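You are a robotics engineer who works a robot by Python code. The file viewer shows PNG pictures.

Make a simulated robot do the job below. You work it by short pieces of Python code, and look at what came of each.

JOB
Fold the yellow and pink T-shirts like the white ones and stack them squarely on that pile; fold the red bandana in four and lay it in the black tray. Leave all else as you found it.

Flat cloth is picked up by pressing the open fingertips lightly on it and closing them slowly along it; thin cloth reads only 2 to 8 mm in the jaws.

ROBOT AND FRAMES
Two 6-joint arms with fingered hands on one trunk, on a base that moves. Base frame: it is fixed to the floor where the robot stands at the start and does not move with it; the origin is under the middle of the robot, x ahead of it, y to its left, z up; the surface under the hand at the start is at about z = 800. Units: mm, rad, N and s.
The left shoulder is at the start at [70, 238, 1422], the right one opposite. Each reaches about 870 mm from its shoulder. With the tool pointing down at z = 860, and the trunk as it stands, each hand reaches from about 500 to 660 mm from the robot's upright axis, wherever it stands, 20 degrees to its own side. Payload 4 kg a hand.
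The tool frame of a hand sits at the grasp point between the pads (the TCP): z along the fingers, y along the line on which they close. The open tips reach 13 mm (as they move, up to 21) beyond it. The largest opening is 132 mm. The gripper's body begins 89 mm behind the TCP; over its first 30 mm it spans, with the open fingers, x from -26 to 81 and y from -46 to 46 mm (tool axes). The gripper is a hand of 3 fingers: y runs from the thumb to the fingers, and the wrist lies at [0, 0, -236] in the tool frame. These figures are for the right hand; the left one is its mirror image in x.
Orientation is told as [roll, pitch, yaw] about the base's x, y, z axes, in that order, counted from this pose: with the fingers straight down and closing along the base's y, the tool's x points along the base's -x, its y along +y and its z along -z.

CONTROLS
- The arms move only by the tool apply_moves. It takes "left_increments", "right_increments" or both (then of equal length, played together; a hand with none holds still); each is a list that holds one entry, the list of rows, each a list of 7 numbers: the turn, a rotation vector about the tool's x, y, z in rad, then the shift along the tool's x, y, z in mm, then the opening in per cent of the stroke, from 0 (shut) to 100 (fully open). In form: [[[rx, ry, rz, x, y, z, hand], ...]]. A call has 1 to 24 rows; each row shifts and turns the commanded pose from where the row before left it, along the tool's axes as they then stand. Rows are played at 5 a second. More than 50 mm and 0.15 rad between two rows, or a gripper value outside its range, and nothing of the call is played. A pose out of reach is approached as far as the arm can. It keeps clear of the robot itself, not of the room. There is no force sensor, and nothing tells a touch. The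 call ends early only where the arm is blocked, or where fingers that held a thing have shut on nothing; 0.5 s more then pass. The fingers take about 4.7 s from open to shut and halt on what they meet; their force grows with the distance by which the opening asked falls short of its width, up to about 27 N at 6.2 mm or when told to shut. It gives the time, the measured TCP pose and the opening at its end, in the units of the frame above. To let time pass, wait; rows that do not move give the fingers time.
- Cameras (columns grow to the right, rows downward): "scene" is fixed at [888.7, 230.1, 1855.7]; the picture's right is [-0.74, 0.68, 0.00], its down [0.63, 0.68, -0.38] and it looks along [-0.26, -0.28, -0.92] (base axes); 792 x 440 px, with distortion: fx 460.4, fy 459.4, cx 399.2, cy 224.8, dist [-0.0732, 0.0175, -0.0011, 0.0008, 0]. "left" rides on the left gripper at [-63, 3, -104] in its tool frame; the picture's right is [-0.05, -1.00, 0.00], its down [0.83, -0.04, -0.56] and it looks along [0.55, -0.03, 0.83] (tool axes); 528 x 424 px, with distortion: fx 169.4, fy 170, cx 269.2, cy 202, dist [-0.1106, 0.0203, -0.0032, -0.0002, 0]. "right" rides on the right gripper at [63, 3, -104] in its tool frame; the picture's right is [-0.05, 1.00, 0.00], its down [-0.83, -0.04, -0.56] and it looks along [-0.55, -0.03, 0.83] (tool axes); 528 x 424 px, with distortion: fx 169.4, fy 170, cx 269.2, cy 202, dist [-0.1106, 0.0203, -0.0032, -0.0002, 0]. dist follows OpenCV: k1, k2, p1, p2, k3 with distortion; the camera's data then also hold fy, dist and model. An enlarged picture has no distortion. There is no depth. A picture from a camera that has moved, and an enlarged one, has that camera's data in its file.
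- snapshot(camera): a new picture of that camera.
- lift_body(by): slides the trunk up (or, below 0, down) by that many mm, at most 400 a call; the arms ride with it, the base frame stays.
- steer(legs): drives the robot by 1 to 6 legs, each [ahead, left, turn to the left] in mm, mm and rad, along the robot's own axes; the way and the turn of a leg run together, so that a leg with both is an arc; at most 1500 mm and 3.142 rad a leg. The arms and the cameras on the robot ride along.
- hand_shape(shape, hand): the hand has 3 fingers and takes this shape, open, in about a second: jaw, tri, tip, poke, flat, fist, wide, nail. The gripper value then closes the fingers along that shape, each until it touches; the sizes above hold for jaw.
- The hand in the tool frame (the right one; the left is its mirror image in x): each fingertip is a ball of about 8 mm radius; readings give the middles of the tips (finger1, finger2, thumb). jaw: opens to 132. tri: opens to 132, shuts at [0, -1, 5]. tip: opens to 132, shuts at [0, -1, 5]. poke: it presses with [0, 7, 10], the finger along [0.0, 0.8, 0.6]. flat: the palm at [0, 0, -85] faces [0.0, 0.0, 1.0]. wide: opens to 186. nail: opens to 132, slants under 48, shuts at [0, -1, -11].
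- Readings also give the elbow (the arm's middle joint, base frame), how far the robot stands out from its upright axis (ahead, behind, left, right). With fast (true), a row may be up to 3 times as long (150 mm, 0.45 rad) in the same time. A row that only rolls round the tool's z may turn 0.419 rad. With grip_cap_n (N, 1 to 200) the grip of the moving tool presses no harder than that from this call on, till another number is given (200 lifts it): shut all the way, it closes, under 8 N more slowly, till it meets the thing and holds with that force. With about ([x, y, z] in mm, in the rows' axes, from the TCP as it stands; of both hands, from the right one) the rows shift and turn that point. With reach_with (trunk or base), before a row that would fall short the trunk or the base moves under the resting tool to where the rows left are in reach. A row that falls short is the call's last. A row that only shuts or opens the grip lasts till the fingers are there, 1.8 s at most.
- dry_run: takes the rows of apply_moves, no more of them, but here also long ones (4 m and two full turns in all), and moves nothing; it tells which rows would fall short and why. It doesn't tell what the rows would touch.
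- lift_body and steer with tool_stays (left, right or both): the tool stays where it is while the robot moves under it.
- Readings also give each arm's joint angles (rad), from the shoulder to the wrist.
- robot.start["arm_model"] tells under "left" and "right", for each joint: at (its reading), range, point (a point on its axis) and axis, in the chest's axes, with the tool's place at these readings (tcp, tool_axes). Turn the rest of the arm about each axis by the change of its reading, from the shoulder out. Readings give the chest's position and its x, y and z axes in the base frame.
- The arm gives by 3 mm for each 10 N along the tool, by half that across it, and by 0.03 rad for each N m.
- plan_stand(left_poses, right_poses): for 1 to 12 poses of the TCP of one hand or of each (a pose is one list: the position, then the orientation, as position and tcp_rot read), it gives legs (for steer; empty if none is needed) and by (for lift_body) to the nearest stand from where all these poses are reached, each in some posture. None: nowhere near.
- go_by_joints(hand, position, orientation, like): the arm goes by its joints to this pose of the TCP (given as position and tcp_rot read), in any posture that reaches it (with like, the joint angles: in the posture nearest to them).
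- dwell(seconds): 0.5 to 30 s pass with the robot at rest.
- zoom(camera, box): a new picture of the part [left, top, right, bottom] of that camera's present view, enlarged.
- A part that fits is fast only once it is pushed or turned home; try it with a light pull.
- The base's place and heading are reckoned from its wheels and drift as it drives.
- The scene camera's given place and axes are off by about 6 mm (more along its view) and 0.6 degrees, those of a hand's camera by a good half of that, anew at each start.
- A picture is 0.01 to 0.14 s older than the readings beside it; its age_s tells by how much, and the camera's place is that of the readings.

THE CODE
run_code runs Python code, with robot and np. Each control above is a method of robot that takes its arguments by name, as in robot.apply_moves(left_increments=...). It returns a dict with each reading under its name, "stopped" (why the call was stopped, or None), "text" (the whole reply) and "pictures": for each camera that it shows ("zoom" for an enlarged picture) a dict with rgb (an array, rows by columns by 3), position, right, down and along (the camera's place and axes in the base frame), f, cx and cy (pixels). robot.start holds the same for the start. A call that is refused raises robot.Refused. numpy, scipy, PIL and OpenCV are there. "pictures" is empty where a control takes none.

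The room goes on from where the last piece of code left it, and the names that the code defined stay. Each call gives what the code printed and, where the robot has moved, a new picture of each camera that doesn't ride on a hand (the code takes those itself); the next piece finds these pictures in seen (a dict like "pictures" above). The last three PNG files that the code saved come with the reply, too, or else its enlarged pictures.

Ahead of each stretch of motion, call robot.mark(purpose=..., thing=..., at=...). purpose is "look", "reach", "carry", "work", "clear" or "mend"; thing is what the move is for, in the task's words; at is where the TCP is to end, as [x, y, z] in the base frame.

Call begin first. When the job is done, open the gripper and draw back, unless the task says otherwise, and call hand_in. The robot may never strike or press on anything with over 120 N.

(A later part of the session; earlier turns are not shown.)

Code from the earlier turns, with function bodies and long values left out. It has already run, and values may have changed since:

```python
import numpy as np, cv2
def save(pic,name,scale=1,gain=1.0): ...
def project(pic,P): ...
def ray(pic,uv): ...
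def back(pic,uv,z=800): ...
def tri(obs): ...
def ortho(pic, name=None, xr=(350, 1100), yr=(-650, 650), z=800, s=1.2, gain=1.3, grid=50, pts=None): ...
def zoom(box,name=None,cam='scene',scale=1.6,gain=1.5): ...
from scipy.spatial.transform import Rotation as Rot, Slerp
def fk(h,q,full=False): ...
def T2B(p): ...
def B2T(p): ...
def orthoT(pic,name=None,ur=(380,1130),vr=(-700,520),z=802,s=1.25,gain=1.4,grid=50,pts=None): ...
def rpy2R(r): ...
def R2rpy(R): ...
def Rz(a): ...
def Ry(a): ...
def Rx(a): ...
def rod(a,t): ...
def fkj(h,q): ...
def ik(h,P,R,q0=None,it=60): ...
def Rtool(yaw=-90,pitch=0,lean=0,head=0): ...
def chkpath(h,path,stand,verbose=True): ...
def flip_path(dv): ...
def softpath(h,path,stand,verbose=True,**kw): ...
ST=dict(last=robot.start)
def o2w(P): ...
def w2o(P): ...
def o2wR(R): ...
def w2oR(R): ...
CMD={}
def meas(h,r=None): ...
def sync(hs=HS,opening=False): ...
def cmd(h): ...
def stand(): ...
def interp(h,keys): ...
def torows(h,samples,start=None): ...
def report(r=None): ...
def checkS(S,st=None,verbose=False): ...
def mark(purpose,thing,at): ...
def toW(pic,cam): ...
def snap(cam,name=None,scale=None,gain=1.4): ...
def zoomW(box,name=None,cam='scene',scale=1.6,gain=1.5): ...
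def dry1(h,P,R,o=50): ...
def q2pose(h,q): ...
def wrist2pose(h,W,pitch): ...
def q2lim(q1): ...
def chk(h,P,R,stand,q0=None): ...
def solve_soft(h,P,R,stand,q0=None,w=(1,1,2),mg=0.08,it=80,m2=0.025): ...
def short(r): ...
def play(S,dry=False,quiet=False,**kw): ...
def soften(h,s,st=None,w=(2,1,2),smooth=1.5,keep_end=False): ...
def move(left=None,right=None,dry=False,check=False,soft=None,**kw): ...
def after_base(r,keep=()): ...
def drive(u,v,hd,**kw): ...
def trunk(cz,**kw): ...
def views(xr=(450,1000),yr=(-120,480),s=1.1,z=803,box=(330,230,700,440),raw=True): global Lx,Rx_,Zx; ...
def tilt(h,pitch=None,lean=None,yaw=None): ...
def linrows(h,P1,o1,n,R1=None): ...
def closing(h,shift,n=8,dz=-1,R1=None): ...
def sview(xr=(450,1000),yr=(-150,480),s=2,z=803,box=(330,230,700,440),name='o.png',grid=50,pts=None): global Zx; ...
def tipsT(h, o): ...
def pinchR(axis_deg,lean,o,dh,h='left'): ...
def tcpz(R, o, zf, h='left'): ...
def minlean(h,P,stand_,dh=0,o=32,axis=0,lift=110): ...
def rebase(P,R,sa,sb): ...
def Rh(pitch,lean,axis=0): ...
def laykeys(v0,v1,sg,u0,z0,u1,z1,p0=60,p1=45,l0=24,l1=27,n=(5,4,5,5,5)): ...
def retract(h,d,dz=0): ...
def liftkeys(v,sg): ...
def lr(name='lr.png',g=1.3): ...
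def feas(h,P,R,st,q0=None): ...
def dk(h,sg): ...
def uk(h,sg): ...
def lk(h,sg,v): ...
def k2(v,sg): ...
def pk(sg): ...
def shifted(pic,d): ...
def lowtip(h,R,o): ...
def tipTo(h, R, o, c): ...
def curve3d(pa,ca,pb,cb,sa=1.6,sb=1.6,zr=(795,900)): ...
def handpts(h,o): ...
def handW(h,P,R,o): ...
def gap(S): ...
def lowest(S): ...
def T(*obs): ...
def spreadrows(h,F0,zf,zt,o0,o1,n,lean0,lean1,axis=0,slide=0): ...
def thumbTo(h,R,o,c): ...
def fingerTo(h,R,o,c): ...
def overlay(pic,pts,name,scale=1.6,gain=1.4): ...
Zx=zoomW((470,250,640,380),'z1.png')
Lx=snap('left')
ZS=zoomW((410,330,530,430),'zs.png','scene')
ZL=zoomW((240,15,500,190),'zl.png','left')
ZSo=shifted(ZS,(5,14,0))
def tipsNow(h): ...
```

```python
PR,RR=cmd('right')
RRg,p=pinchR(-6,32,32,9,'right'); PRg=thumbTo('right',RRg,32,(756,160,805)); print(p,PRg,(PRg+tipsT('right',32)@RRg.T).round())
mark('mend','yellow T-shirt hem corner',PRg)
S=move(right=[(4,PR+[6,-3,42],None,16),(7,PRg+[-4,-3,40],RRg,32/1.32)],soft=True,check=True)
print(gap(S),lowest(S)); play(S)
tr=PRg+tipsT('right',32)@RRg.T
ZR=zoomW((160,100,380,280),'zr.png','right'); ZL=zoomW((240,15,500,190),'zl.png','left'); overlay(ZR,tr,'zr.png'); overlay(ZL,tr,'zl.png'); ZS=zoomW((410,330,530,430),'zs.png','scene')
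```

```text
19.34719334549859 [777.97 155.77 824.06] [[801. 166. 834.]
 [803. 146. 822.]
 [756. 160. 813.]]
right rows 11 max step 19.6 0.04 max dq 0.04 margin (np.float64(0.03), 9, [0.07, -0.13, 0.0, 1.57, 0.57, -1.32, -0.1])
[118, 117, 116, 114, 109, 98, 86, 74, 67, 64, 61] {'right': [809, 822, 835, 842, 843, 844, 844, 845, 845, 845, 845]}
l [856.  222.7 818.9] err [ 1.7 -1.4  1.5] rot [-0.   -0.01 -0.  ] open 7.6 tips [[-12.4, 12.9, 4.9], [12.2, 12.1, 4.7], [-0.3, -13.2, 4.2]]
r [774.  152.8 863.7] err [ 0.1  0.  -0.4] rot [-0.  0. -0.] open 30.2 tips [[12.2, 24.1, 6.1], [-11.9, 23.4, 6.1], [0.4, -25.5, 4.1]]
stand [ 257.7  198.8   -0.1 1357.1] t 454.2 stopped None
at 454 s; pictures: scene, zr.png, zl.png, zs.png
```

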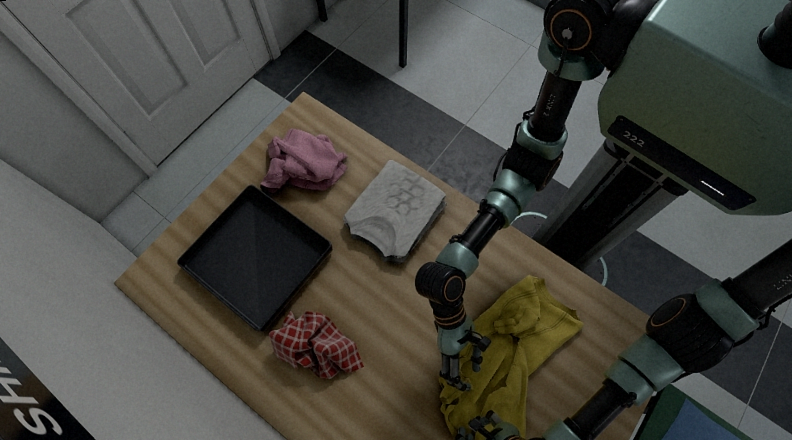

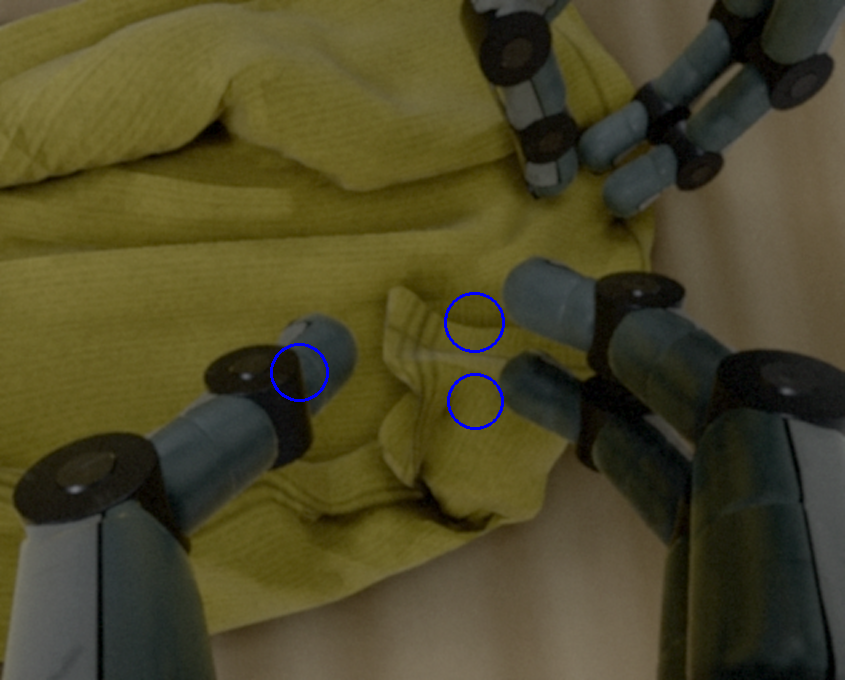

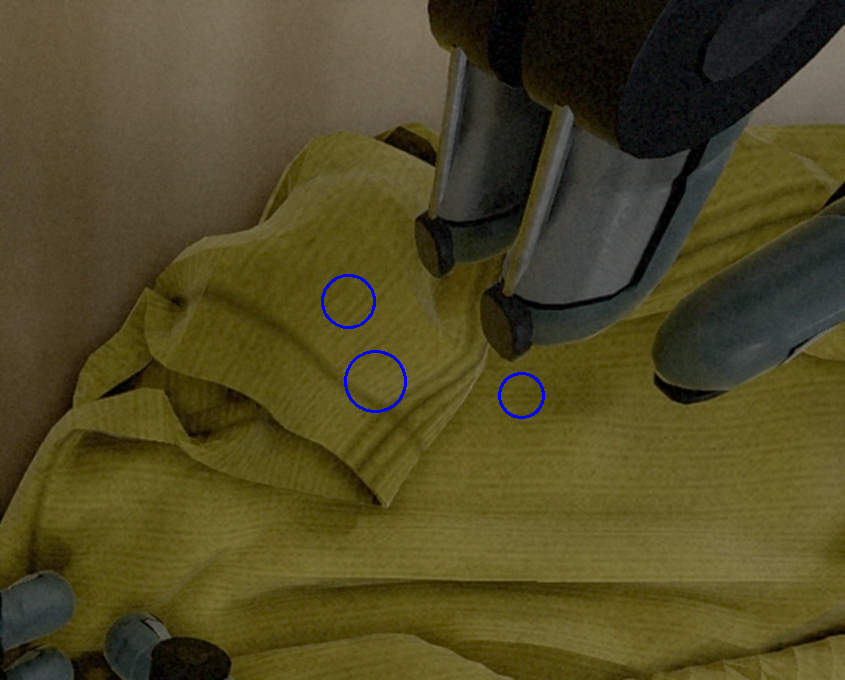

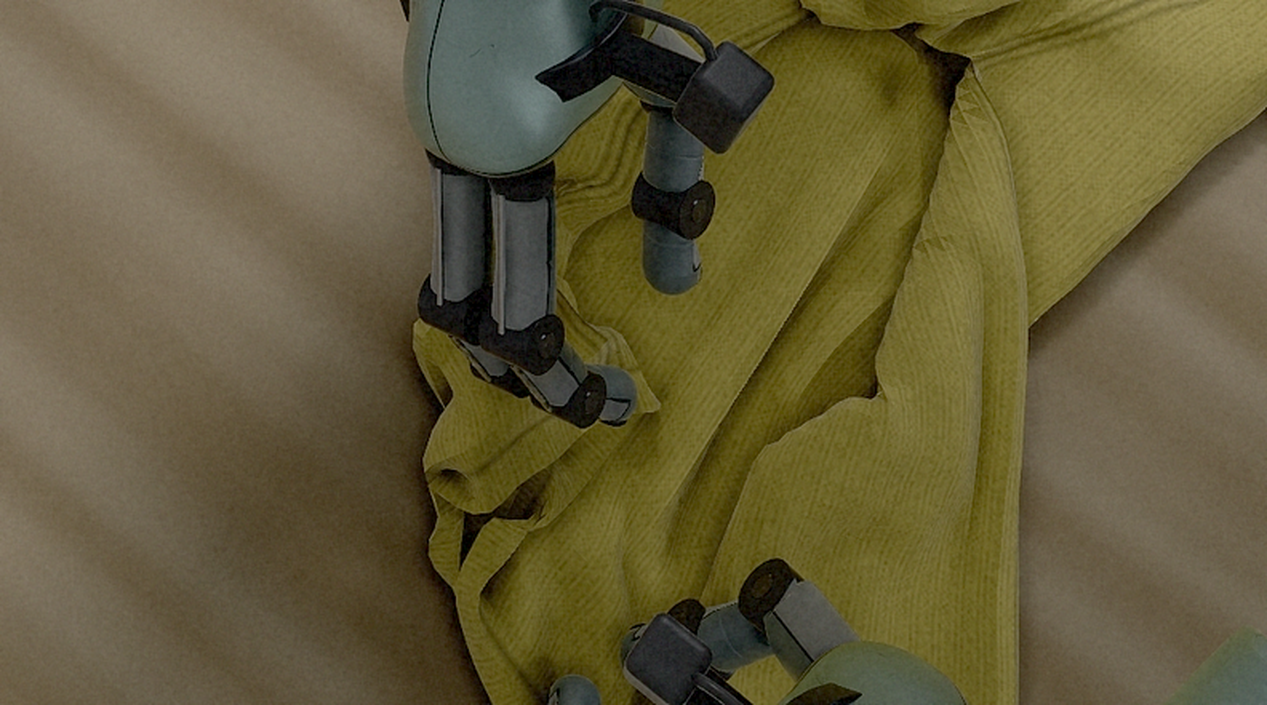

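```python
PRg=thumbTo('right',RRg,32,(761,160,805))
move(right=[(5,PRg,RRg,None)],soft=True)
play({'right':closing('right',(2,0),8,dz=-1)})
Lx=snap('left');Rx_=snap('right');lr()
```

```text
right rows 5 max step 10.8 0.014 max dq 0.04 margin (np.float64(0.03), 3, [0.12, -0.13, 0.0, 1.41, 0.56, -1.2, -0.15])
l [855.6 222.6 818.4] err [ 1.3 -1.5  1. ] rot [-0.   -0.01 -0.  ] open 8.4 tips [[-12.4, 12.9, 4.9], [12.2, 12.1, 4.7], [-0.3, -13.2, 4.2]]
r [782.9 156.3 824.6] err [-0.   0.6  0.5] rot [-0. -0. -0.] open 30.2 tips [[12.2, 24.1, 6.1], [-12.3, 22.3, 6.4], [0.4, -25.5, 4.1]]
stand [ 257.7  198.8   -0.1 1357.1] t 455.6 stopped None
l [856.  223.  819.3] err [ 1.6 -1.2  1.9] rot [-0.   -0.01  0.  ] open 6.8 tips [[-12.4, 12.9, 4.9], [11.9, 12.4, 5.9], [-0.3, -13.2, 4.2]]
r [784.7 156.2 823.3] err [-0.2  0.4  0.2] rot [-0. -0. -0.] open 1.9 tips [[12.0, 1.4, 2.1], [-11.5, 6.6, 4.7], [0.2, -1.8, 0.7]]
stand [ 257.7  198.8   -0.1 1357.1] t 458.7 stopped None
at 459 s; pictures: scene, lr.png
```

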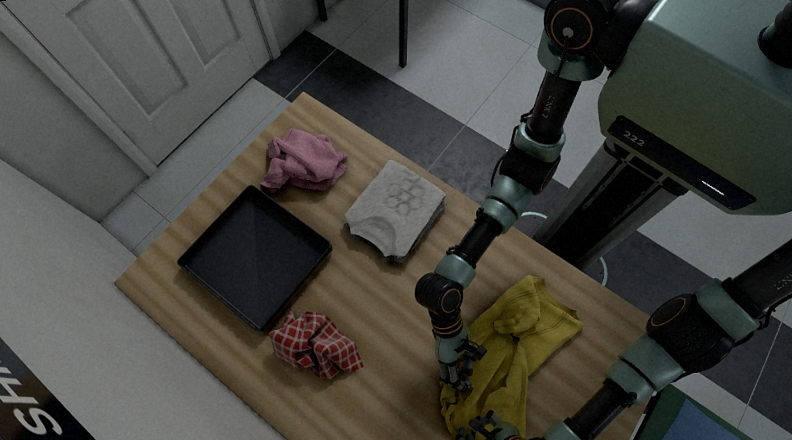

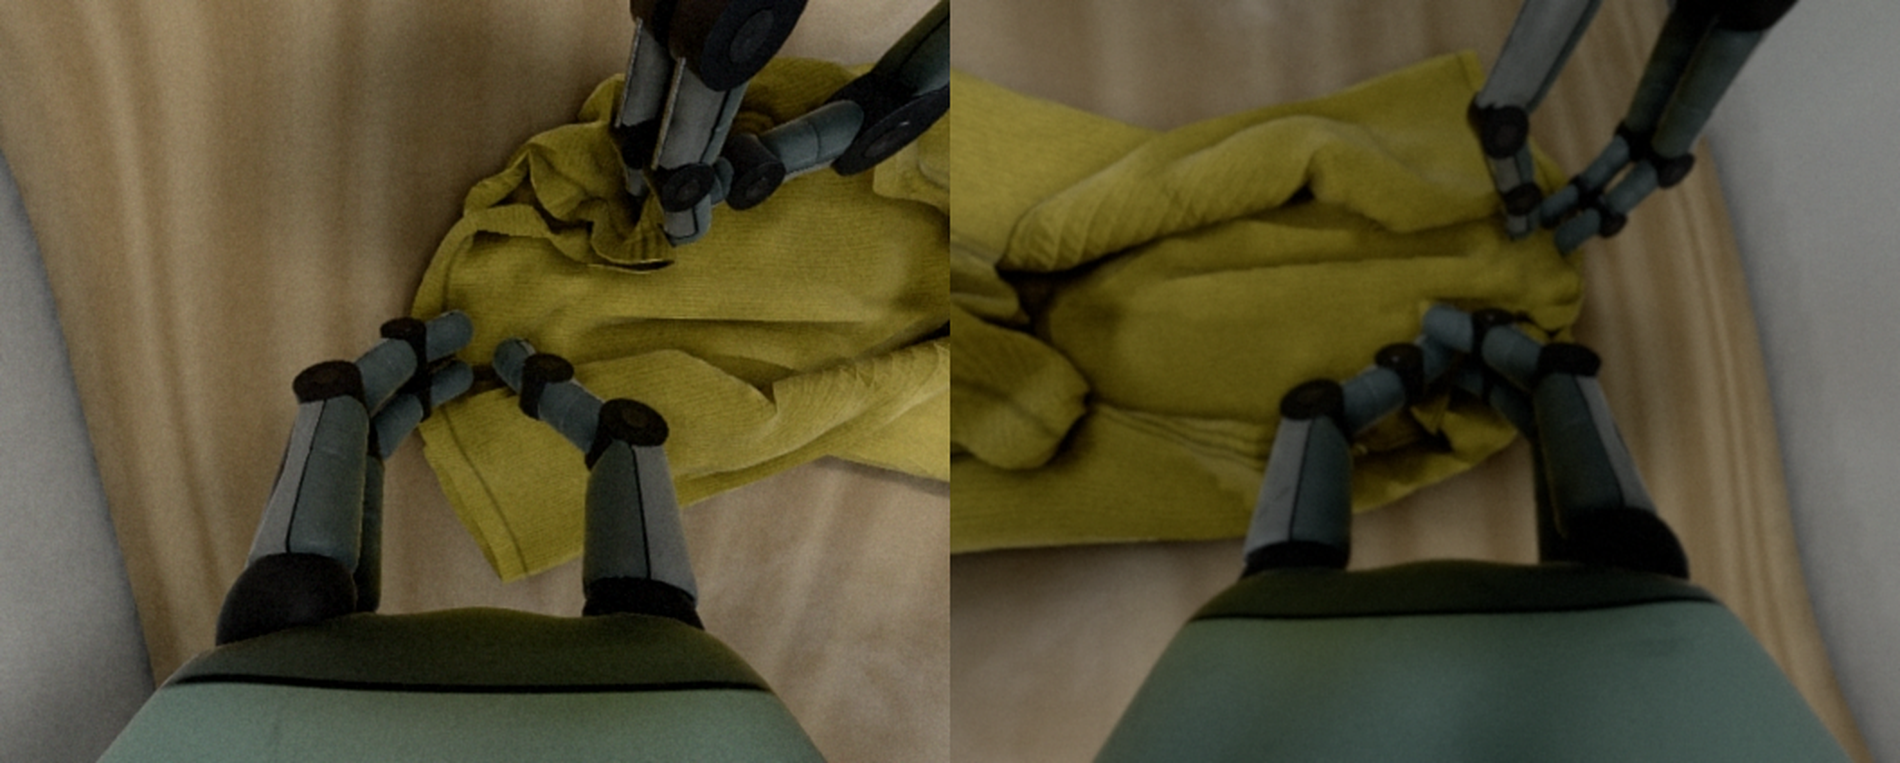

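```python
mark('mend','yellow T-shirt hem corner',(848,55,848))
S=move(right=[(4,(795,140,858),Rh(12,28,-18),0),(5,(828,90,868),Rh(2,22,-40),0),(4,(848,52,848),Rh(-4,20,-52),0)],soft=True,check=True)
print(gap(S),lowest(S)); play(S)
views(xr=(420,950),yr=(-20,400),s=1.5,z=805); lr()
```

```text
right rows 13 max step 14.5 0.106 max dq 0.11 margin (np.float64(0.02), 3, [0.14, -0.14, 0.0, 1.5, 0.45, -1.3, 0.18])
[56, 59, 65, 71, 76, 77, 78, 81, 85, 91, 100, 110, 117] {'right': [814, 825, 835, 841, 844, 846, 848, 850, 850, 848, 841, 834, 830]}
l [855.8 222.5 818.7] err [ 1.4 -1.6  1.3] rot [-0.   -0.01 -0.  ] open 7.8 tips [[-12.4, 12.9, 4.9], [11.9, 12.0, 5.8], [-0.3, -13.2, 4.2]]
r [847.9  52.8 847.8] err [-0.1  0.8 -0.2] rot [ 0. -0.  0.] open 1.6 tips [[12.0, 1.4, 2.1], [-11.5, 6.0, 4.0], [0.2, -1.8, 0.7]]
stand [ 257.7  198.8   -0.1 1357.1] t 461.9 stopped None
at 462 s; pictures: scene, z1.png, o.png, lr.png
```

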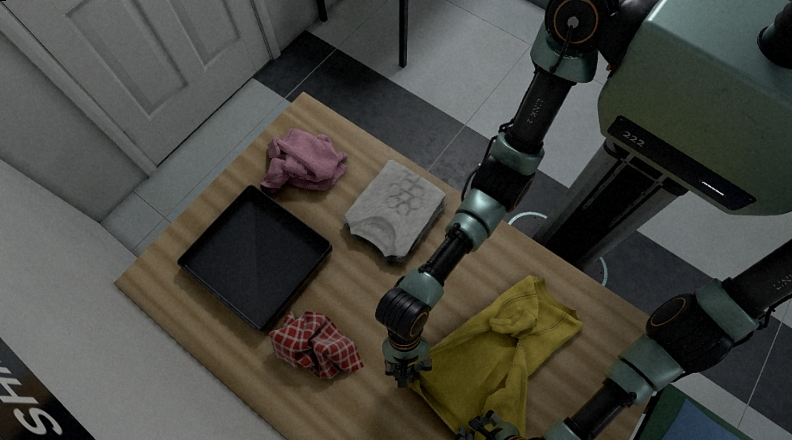

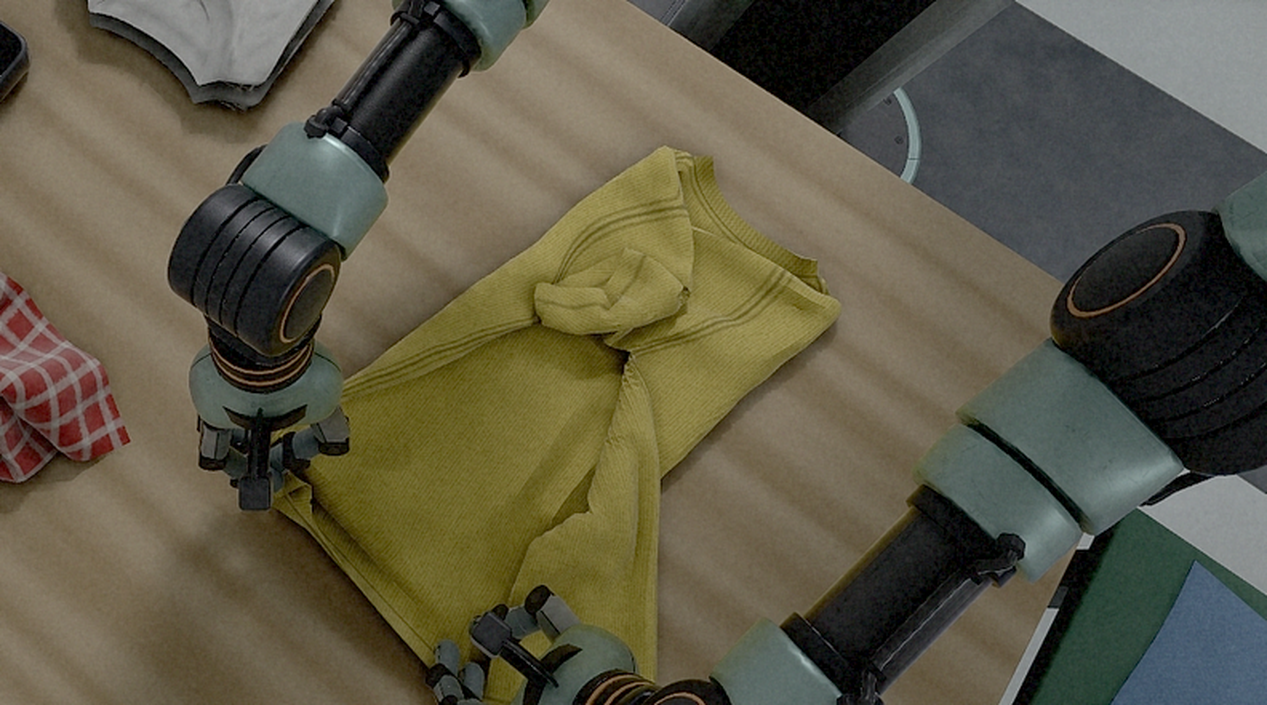

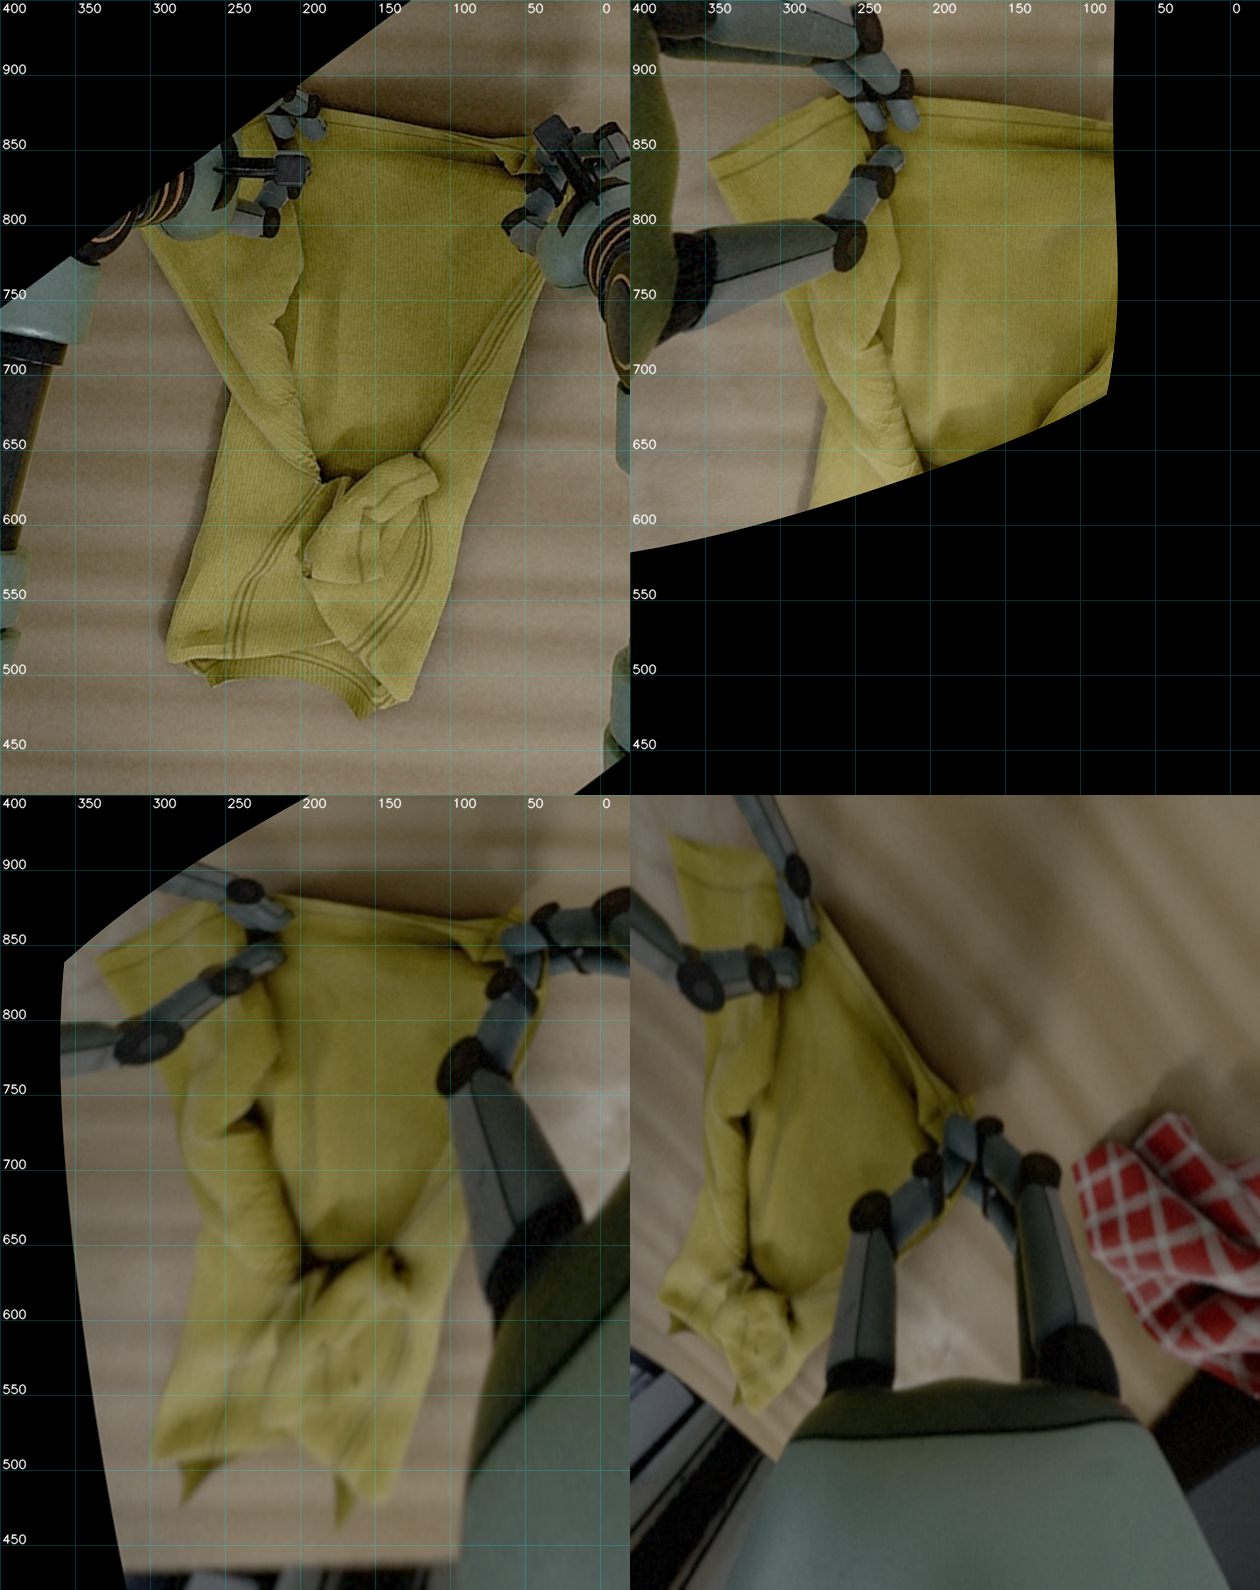

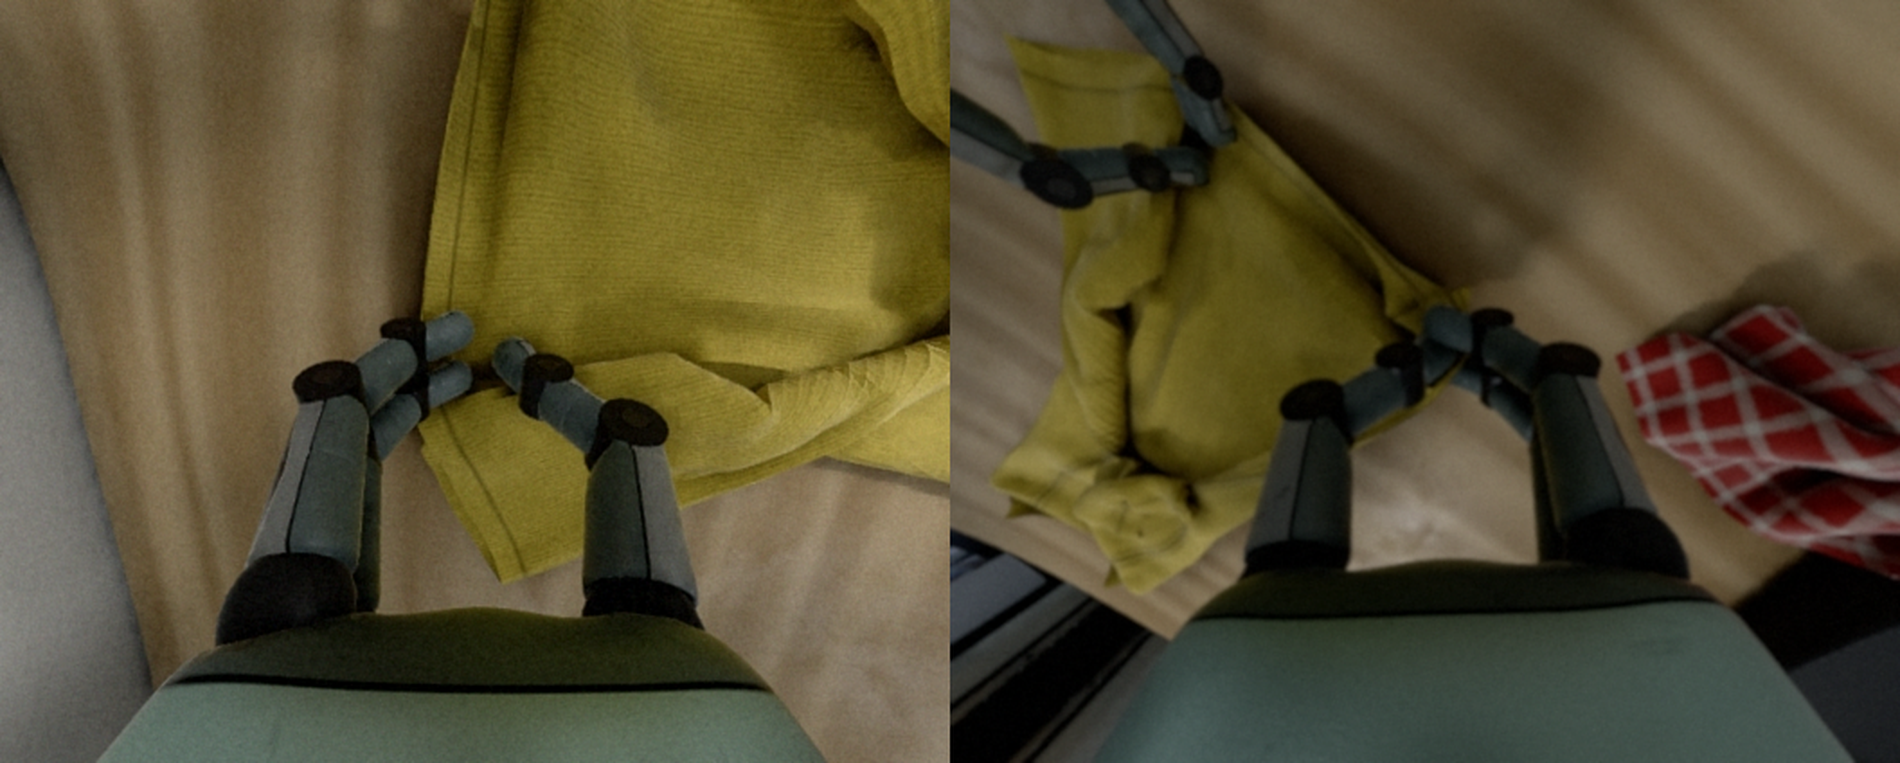

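```python
PL,RL=cmd('left')
mark('mend','yellow T-shirt hem corner',(815,325,816))
S=move(left=[(3,PL+[-2,6,32],None,10),(10,(812,322,868),Rh(-4,-16,62),32/1.32)],soft=True,check=True)
print(gap(S),lowest(S)); play(S)
ZL=zoomW((150,60,420,280),'zl.png','left'); ZR=zoomW((30,0,200,200),'zr.png','right'); ZS=zoomW((450,340,570,440),'zs.png','scene')
```

```text
left rows 13 max step 13.8 0.157 max dq 0.15 margin (np.float64(0.03), 1, [0.63, -0.19, 0.0, 0.8, 0.29, -1.36, 0.05])
[118, 120, 124, 130, 138, 150, 163, 177, 184, 190, 196, 200, 203] {'left': [810, 823, 832, 836, 838, 841, 842, 844, 845, 846, 847, 847, 848]}
Traceback (most recent call last):
  File "code184", line 4, in <module>
    print(gap(S),lowest(S)); play(S)
                             ~~~~^^^
  File "code16", line 13, in play
    r=robot.apply_moves(**a,**kw); ST['last']=r
Refused: row 8 steps farther than a row can; nothing moved
at 462 s; pictures: scene
```

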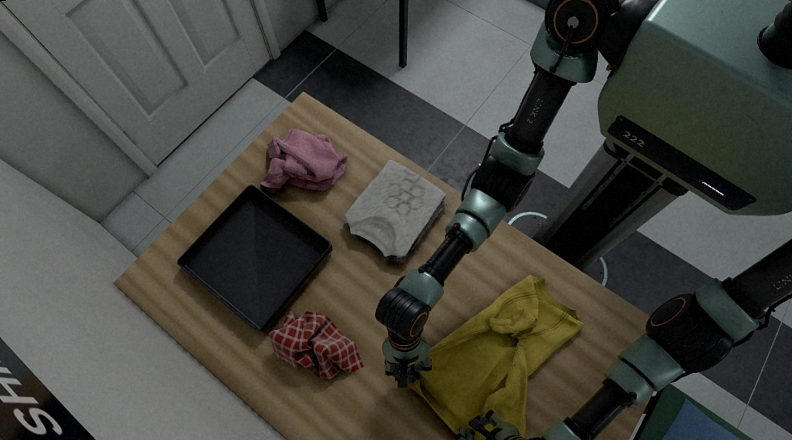

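```python
def retime(S,maxr=0.14,maxd=46):
    n=max(len(s) for s in S.values()); S={h:s+[s[-1]]*(n-len(s)) for h,s in S.items()}
    k=1
    for h,s in S.items():
        rows=np.array(torows(h,s)); k=max(k,np.linalg.norm(rows[:,:3],axis=1).max()/maxr,np.linalg.norm(rows[:,3:6],axis=1).max()/maxd)
    if k<=1: return S
    m=int(np.ceil(n*k)); t=np.linspace(0,n,m+1)[1:]; out={}
    for h,s in S.items():
        P0,R0=cmd(h); Ps=np.array([P0]+[a[0] for a in s]); Os=np.array([CMD[h][2]]+[a[2] for a in s])
        sl=Slerp(np.arange(n+1),Rot.from_matrix([R0]+[a[1] for a in s]))
        out[h]=[(np.array([np.interp(x,np.arange(n+1),Ps[:,i]) for i in range(3)]),sl(min(x,n)).as_matrix(),float(np.interp(x,np.arange(n+1),Os))) for x in t]
    return out
_play=play
def play(S,dry=False,quiet=False,**kw): return _play(S if kw.get('fast') else retime(S),dry,quiet,**kw)
play(S)
ZL=zoomW((150,60,420,280),'zl.png','left'); ZR=zoomW((30,0,200,200),'zr.png','right'); ZS=zoomW((450,340,570,440),'zs.png','scene')
```

```text
l [811.1 321.8 867.4] err [-0.9 -0.2 -0.6] rot [ 0. -0.  0.] open 30.2 tips [[-12.8, 23.8, 6.1], [12.0, 24.3, 6.6], [0.1, -23.5, 3.8]]
r [848.1  52.5 847.8] err [ 0.1  0.5 -0.2] rot [ 0. -0.  0.] open 1.6 tips [[12.0, 1.4, 2.1], [-11.5, 6.0, 4.0], [0.2, -1.8, 0.7]]
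stand [ 257.7  198.8   -0.1 1357.1] t 465.5 stopped None
at 466 s; pictures: scene, zl.png, zr.png, zs.png
```

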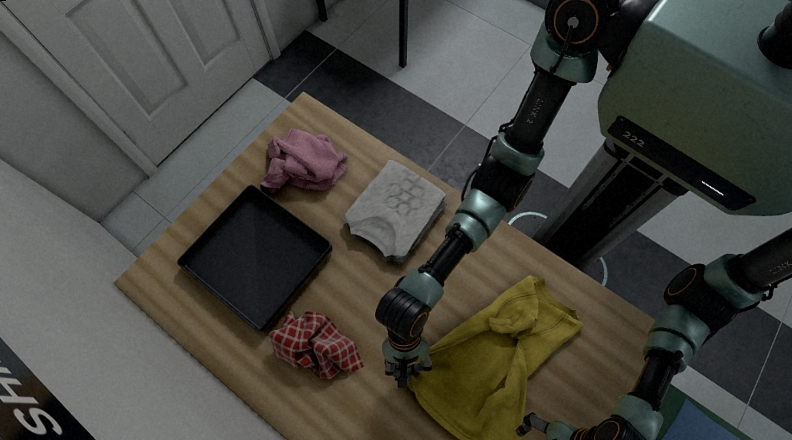

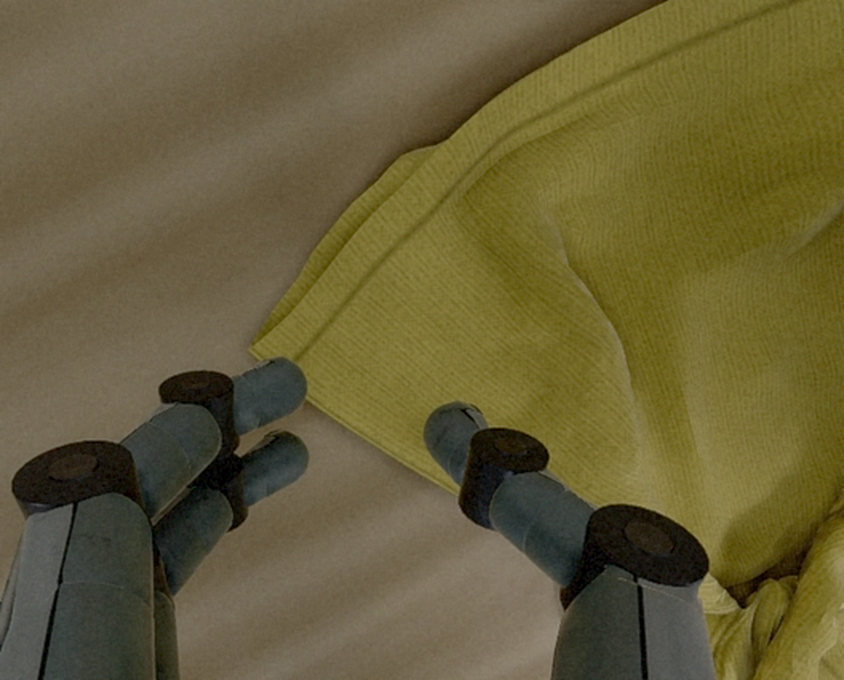

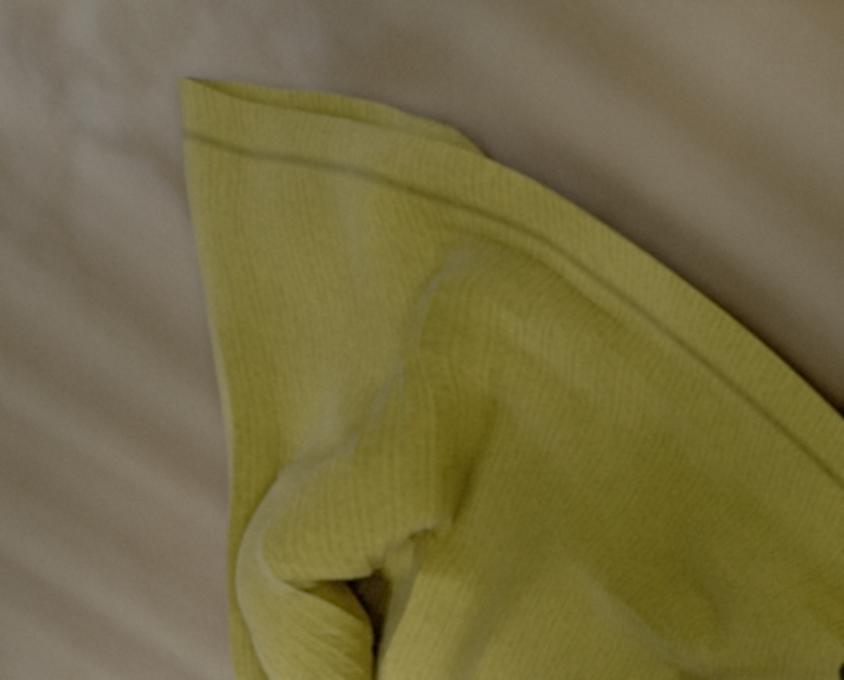

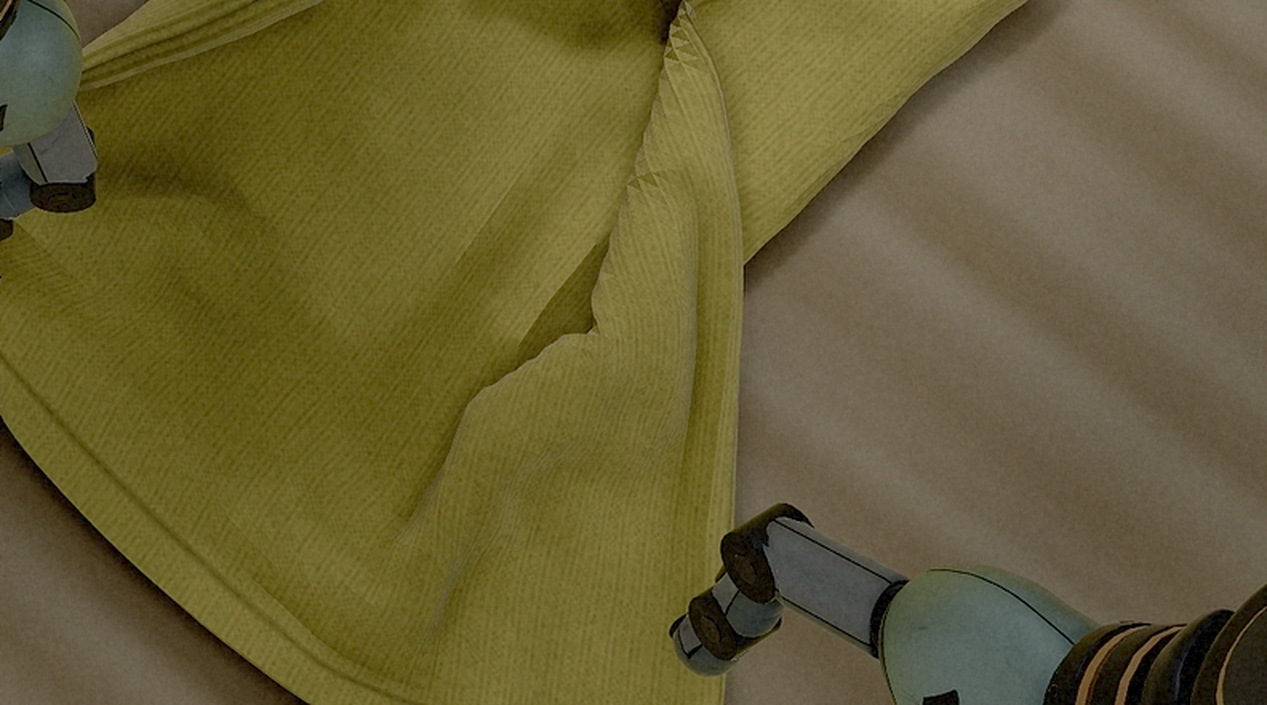

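```python
print(back(ZL,np.array([(250,350),(310,402),(400,462),(455,497),(330,270),(440,148),(600,35)])/1.6,802).round())
print(back(ZR,np.array([(180,78),(190,210),(225,390),(300,110),(480,155)])/1.6,802).round())
for ax in (70,76,82,88):
    print(ax,[l for l in range(0,30,2) if feas('left',(815,318,815),pinchR(ax,-l,26,0)[0],stand())][:4])
```

```text
[[842. 346. 802.]
 [814. 336. 802.]
 [774. 315. 802.]
 [748. 300. 802.]
 [855. 306. 802.]
 [875. 250. 802.]
 [884. 179. 802.]]
[[848. 333. 802.]
 [816. 323. 802.]
 [771. 299. 802.]
 [861. 298. 802.]
 [881. 246. 802.]]
70 []
76 []
82 []
88 []
at 466 s; pictures: none, as the robot has not moved
```

```python
for ax in (50,60,70,80):
    for p in (4,0,-4,-8):
        print(ax,p,[l for l in range(0,40,4) if feas('left',(815,318,815),Rh(p,-l,ax),stand())])
```

```text
50 4 [32, 36]
50 0 [24, 28, 32, 36]
50 -4 [16, 20, 24, 28, 32, 36]
50 -8 [0, 4, 8, 12, 16, 20, 24, 28, 32, 36]
60 4 []
60 0 [32, 36]
60 -4 [24, 28, 32, 36]
60 -8 [0, 4, 8, 12, 16, 20, 24, 28, 32, 36]
70 4 []
70 0 []
70 -4 []
70 -8 [0, 4, 20, 24, 28, 32, 36]
80 4 []
80 0 []
80 -4 []
80 -8 [0]
at 466 s; pictures: none, as the robot has not moved
```

```python
mark('mend','yellow T-shirt hem corner',(815,322,816))
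drive(258,153,0,tool_stays='both')
for ax in (70,76,82,88):
    print(ax,[l for l in range(0,30,2) if feas('left',(815,318,815),pinchR(ax,-l,26,0)[0],stand())][:4])
ZL=zoomW((150,60,420,280),'zl.png','left')
print(back(ZL,np.array([(250,350),(310,402),(400,462)])/1.6,802).round())
RLg,p=pinchR(78,-5,26,0); PLg=np.array([816,314,tcpz(RLg,26,800.8)]); tl=PLg+tipsT('left',26)@RLg.T; print(tl.round())
overlay(ZL,[q-[0,0,7] for q in tl],'zl.png')
```

```text
l [811.6 321.7 867.2] err [0. 0. 0.] rot [0. 0. 0.] open 30.2 tips [[-12.8, 23.8, 6.1], [12.0, 24.3, 6.6], [0.1, -23.5, 3.8]]
r [848.   52.1 847.8] err [0. 0. 0.] rot [0. 0. 0.] open 1.6 tips [[12.0, 1.4, 2.1], [-11.5, 6.0, 4.0], [0.2, -1.8, 0.7]]
stand [ 251.7  153.7   -0.2 1357.1] t 467.6 stopped None
70 [0, 2]
76 [0, 2]
82 [0, 2]
88 [0, 2]
[[843. 346. 802.]
 [815. 336. 802.]
 [775. 315. 802.]]
[[809. 337. 809.]
 [833. 332. 811.]
 [812. 293. 809.]]
at 468 s; pictures: scene, zl.png
```

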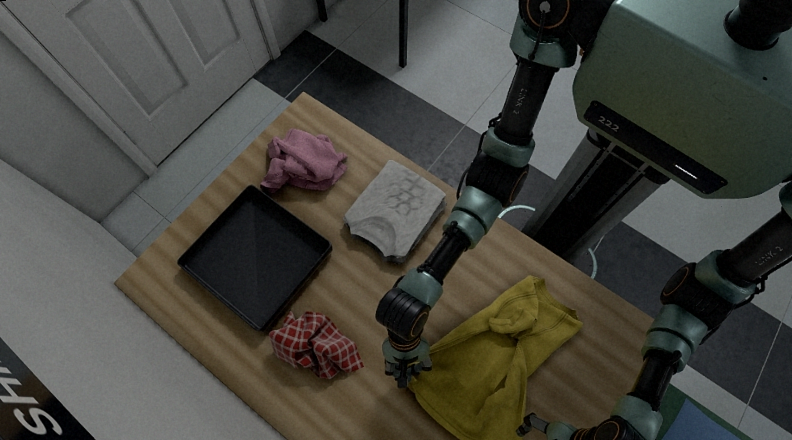

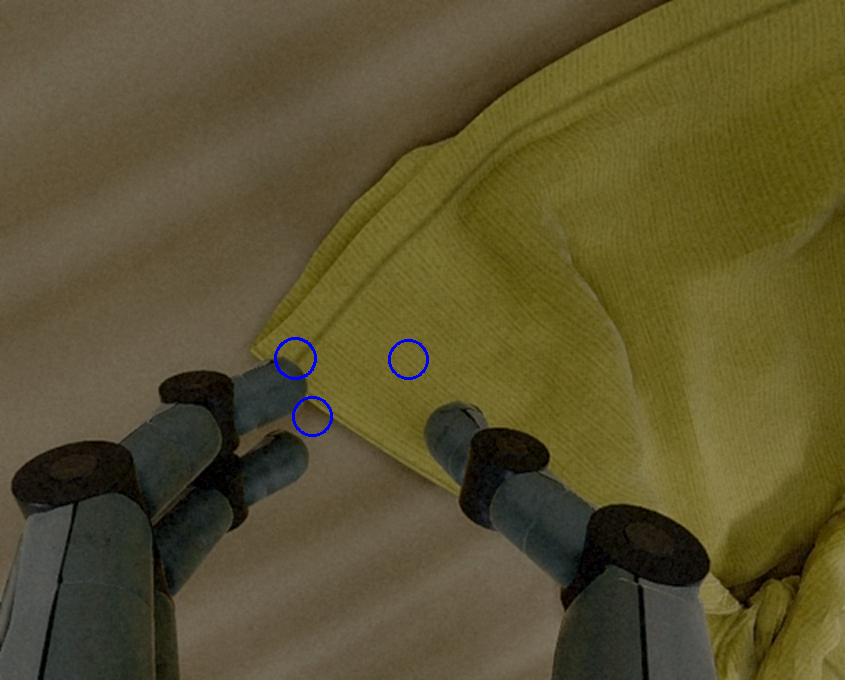

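```python
RLg,p=pinchR(84,-1,28,0); PLg=np.array([815,305,tcpz(RLg,28,800.5)])
S=move(left=[(4,PLg+[0,4,24],Rh(0,-3,81),28/1.32),(3,PLg,RLg,None)],soft=True,check=True); print(lowest(S)); play(S)
Lx=snap('left','l.png')
play({'left':closing('left',(0,-2),8,dz=-1.5)})
Lx=snap('left');Rx_=snap('right');lr()
```

```text
left rows 7 max step 9.8 0.151 max dq 0.14 margin (np.float64(0.03), 3, [0.48, -0.16, 0.0, 1.11, -0.12, -1.59, 1.49])
{'left': [843, 837, 831, 823, 815, 805, 799]}
l [815.2 304.8 815.7] err [ 0.2 -0.2  2.7] rot [-0. -0.  0.] open 27.3 tips [[-12.0, 21.3, 5.0], [12.0, 22.2, 4.4], [0.5, -22.7, 3.7]]
r [847.   52.  848.1] err [-1.  -0.1  0.3] rot [-0. -0. -0.] open 1.6 tips [[12.0, 1.4, 2.1], [-11.5, 6.0, 4.0], [0.2, -1.8, 0.7]]
stand [ 251.7  153.7   -0.2 1357.2] t 469.6 stopped None
l [815.1 303.2 813.3] err [0.1 0.2 1.8] rot [ 0. -0.  0.] open 5.1 tips [[-11.4, 6.3, 3.4], [12.6, 5.7, 2.7], [0.6, -3.9, 1.1]]
r [847.4  52.2 848. ] err [-0.6  0.   0.2] rot [-0. -0. -0.] open 1.6 tips [[12.0, 1.4, 2.1], [-11.5, 6.0, 4.0], [0.2, -1.8, 0.7]]
stand [ 251.7  153.7   -0.2 1357.1] t 472.3 stopped None
at 473 s; pictures: scene, l.png, lr.png
```

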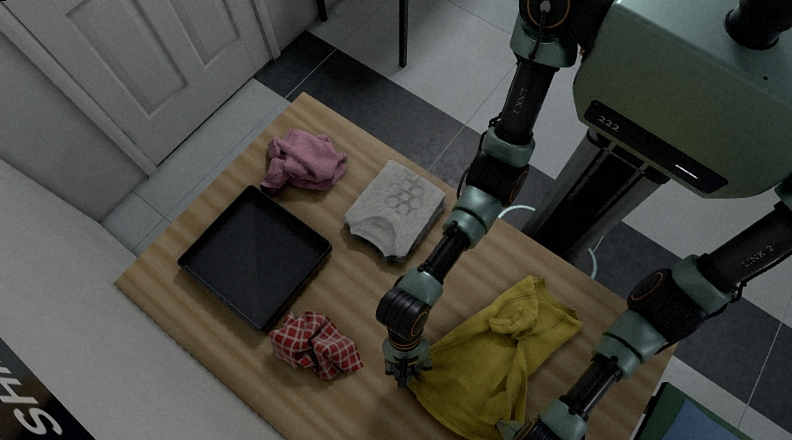

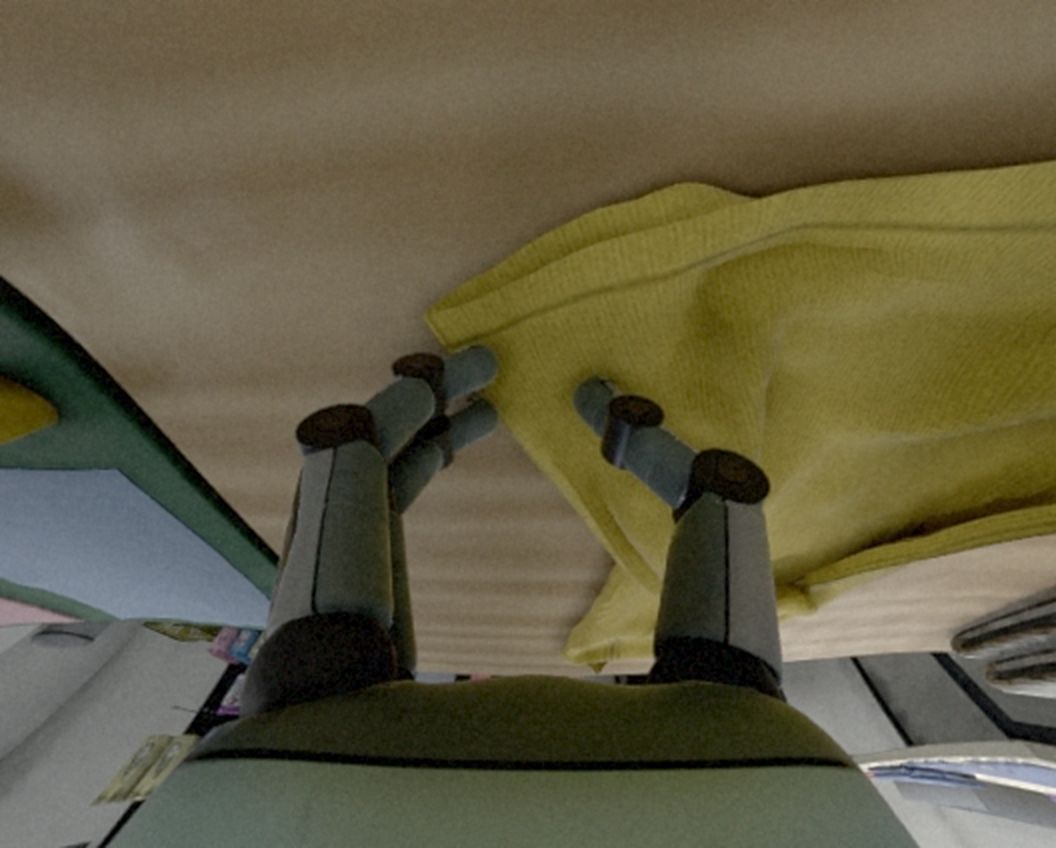

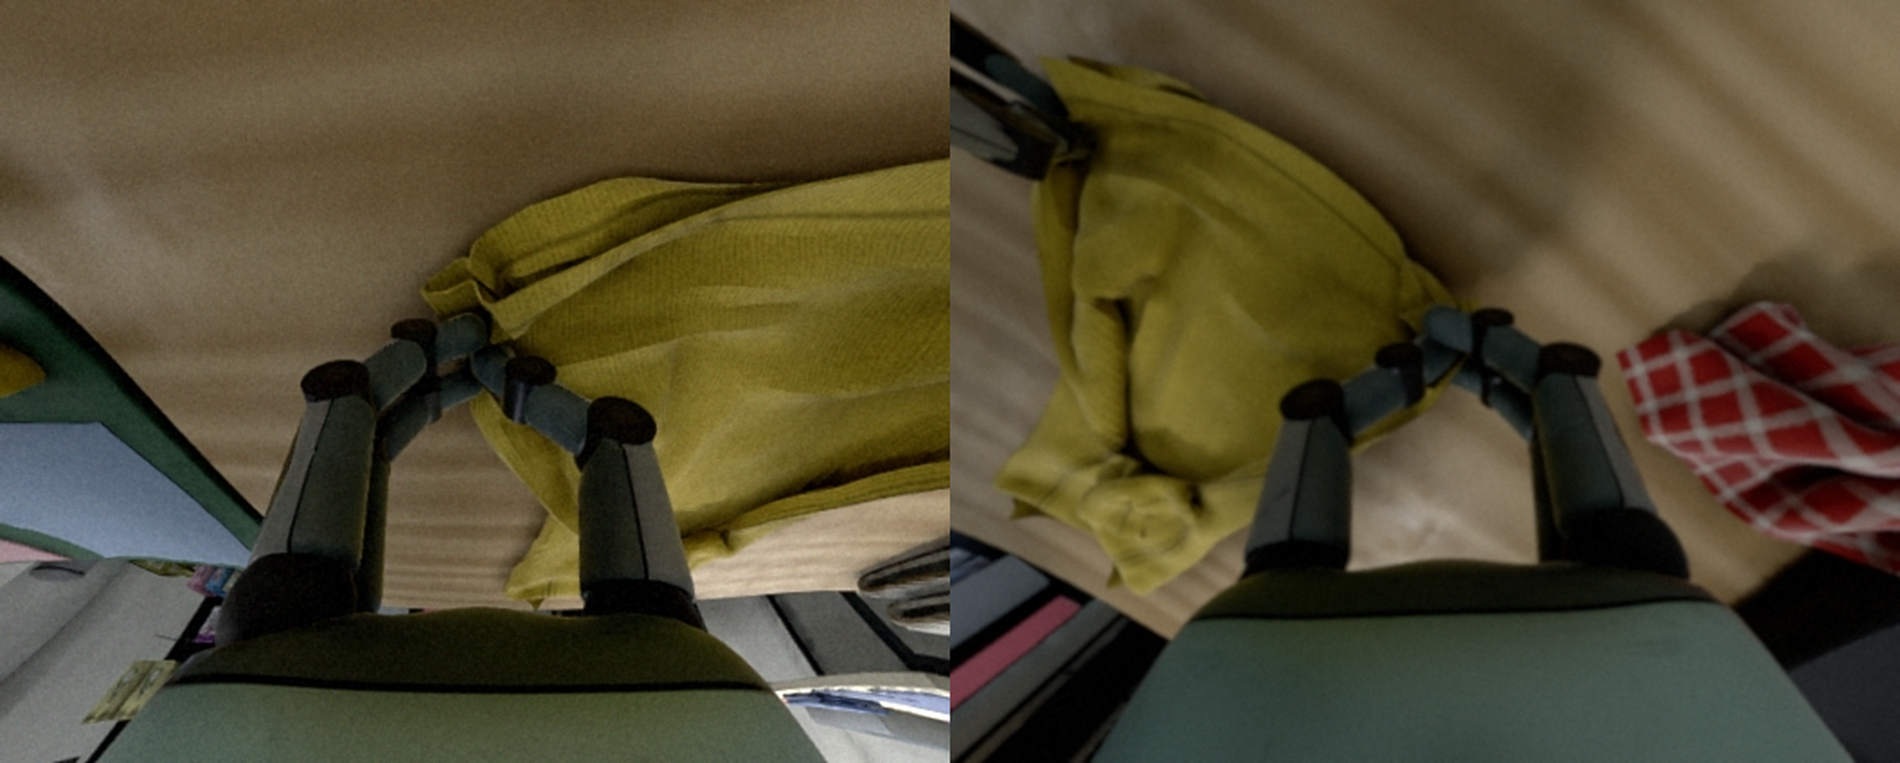

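```python
mark('work','yellow T-shirt hem corners',(835,278,838))
S=move(left=[(3,(817,302,832),Rh(-4,-3,80),0),(6,(836,278,838),Rh(-14,-12,68),0)],right=[(3,(848,40,844),None,0),(6,(846,8,840),Rh(-2,12,-64),0)],soft=True,check=True)
print(gap(S),lowest(S),[round(np.linalg.norm(a[0]-b[0])) for a,b in zip(S['left'],S['right'])]); play(S)
views(xr=(420,950),yr=(-60,380),s=1.5,z=805); lr()
```

```text
left rows 9 max step 8.9 0.061 max dq 0.09 margin (np.float64(0.03), 0, [0.53, -0.17, 0.0, 0.97, -0.14, -1.53, 1.55])
right rows 9 max step 6.6 0.057 max dq 0.05 margin (np.float64(0.02), 0, [0.42, -0.15, 0.0, 1.19, 0.13, -1.37, 0.95])
[174, 179, 184, 189, 191, 193, 193, 194, 194] {'left': [804, 813, 818, 819, 819, 820, 820, 820, 820], 'right': [829, 828, 826, 826, 825, 825, 824, 824, 824]} [257, 260, 264, 267, 269, 270, 270, 270, 270]
l [836.1 277.9 837.8] err [ 0.1 -0.1 -0.2] rot [-0.  0. -0.] open 4.1 tips [[-12.1, 6.1, 2.5], [12.6, 5.7, 2.7], [0.6, -3.9, 1.1]]
r [845.8   8.1 839.9] err [-0.2  0.1 -0.1] rot [ 0.   -0.   -0.01] open 1.6 tips [[12.0, 1.4, 2.1], [-11.5, 6.0, 4.0], [0.2, -1.8, 0.7]]
stand [ 251.7  153.7   -0.2 1357.1] t 475.2 stopped None
at 476 s; pictures: scene, z1.png, o.png, lr.png
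```

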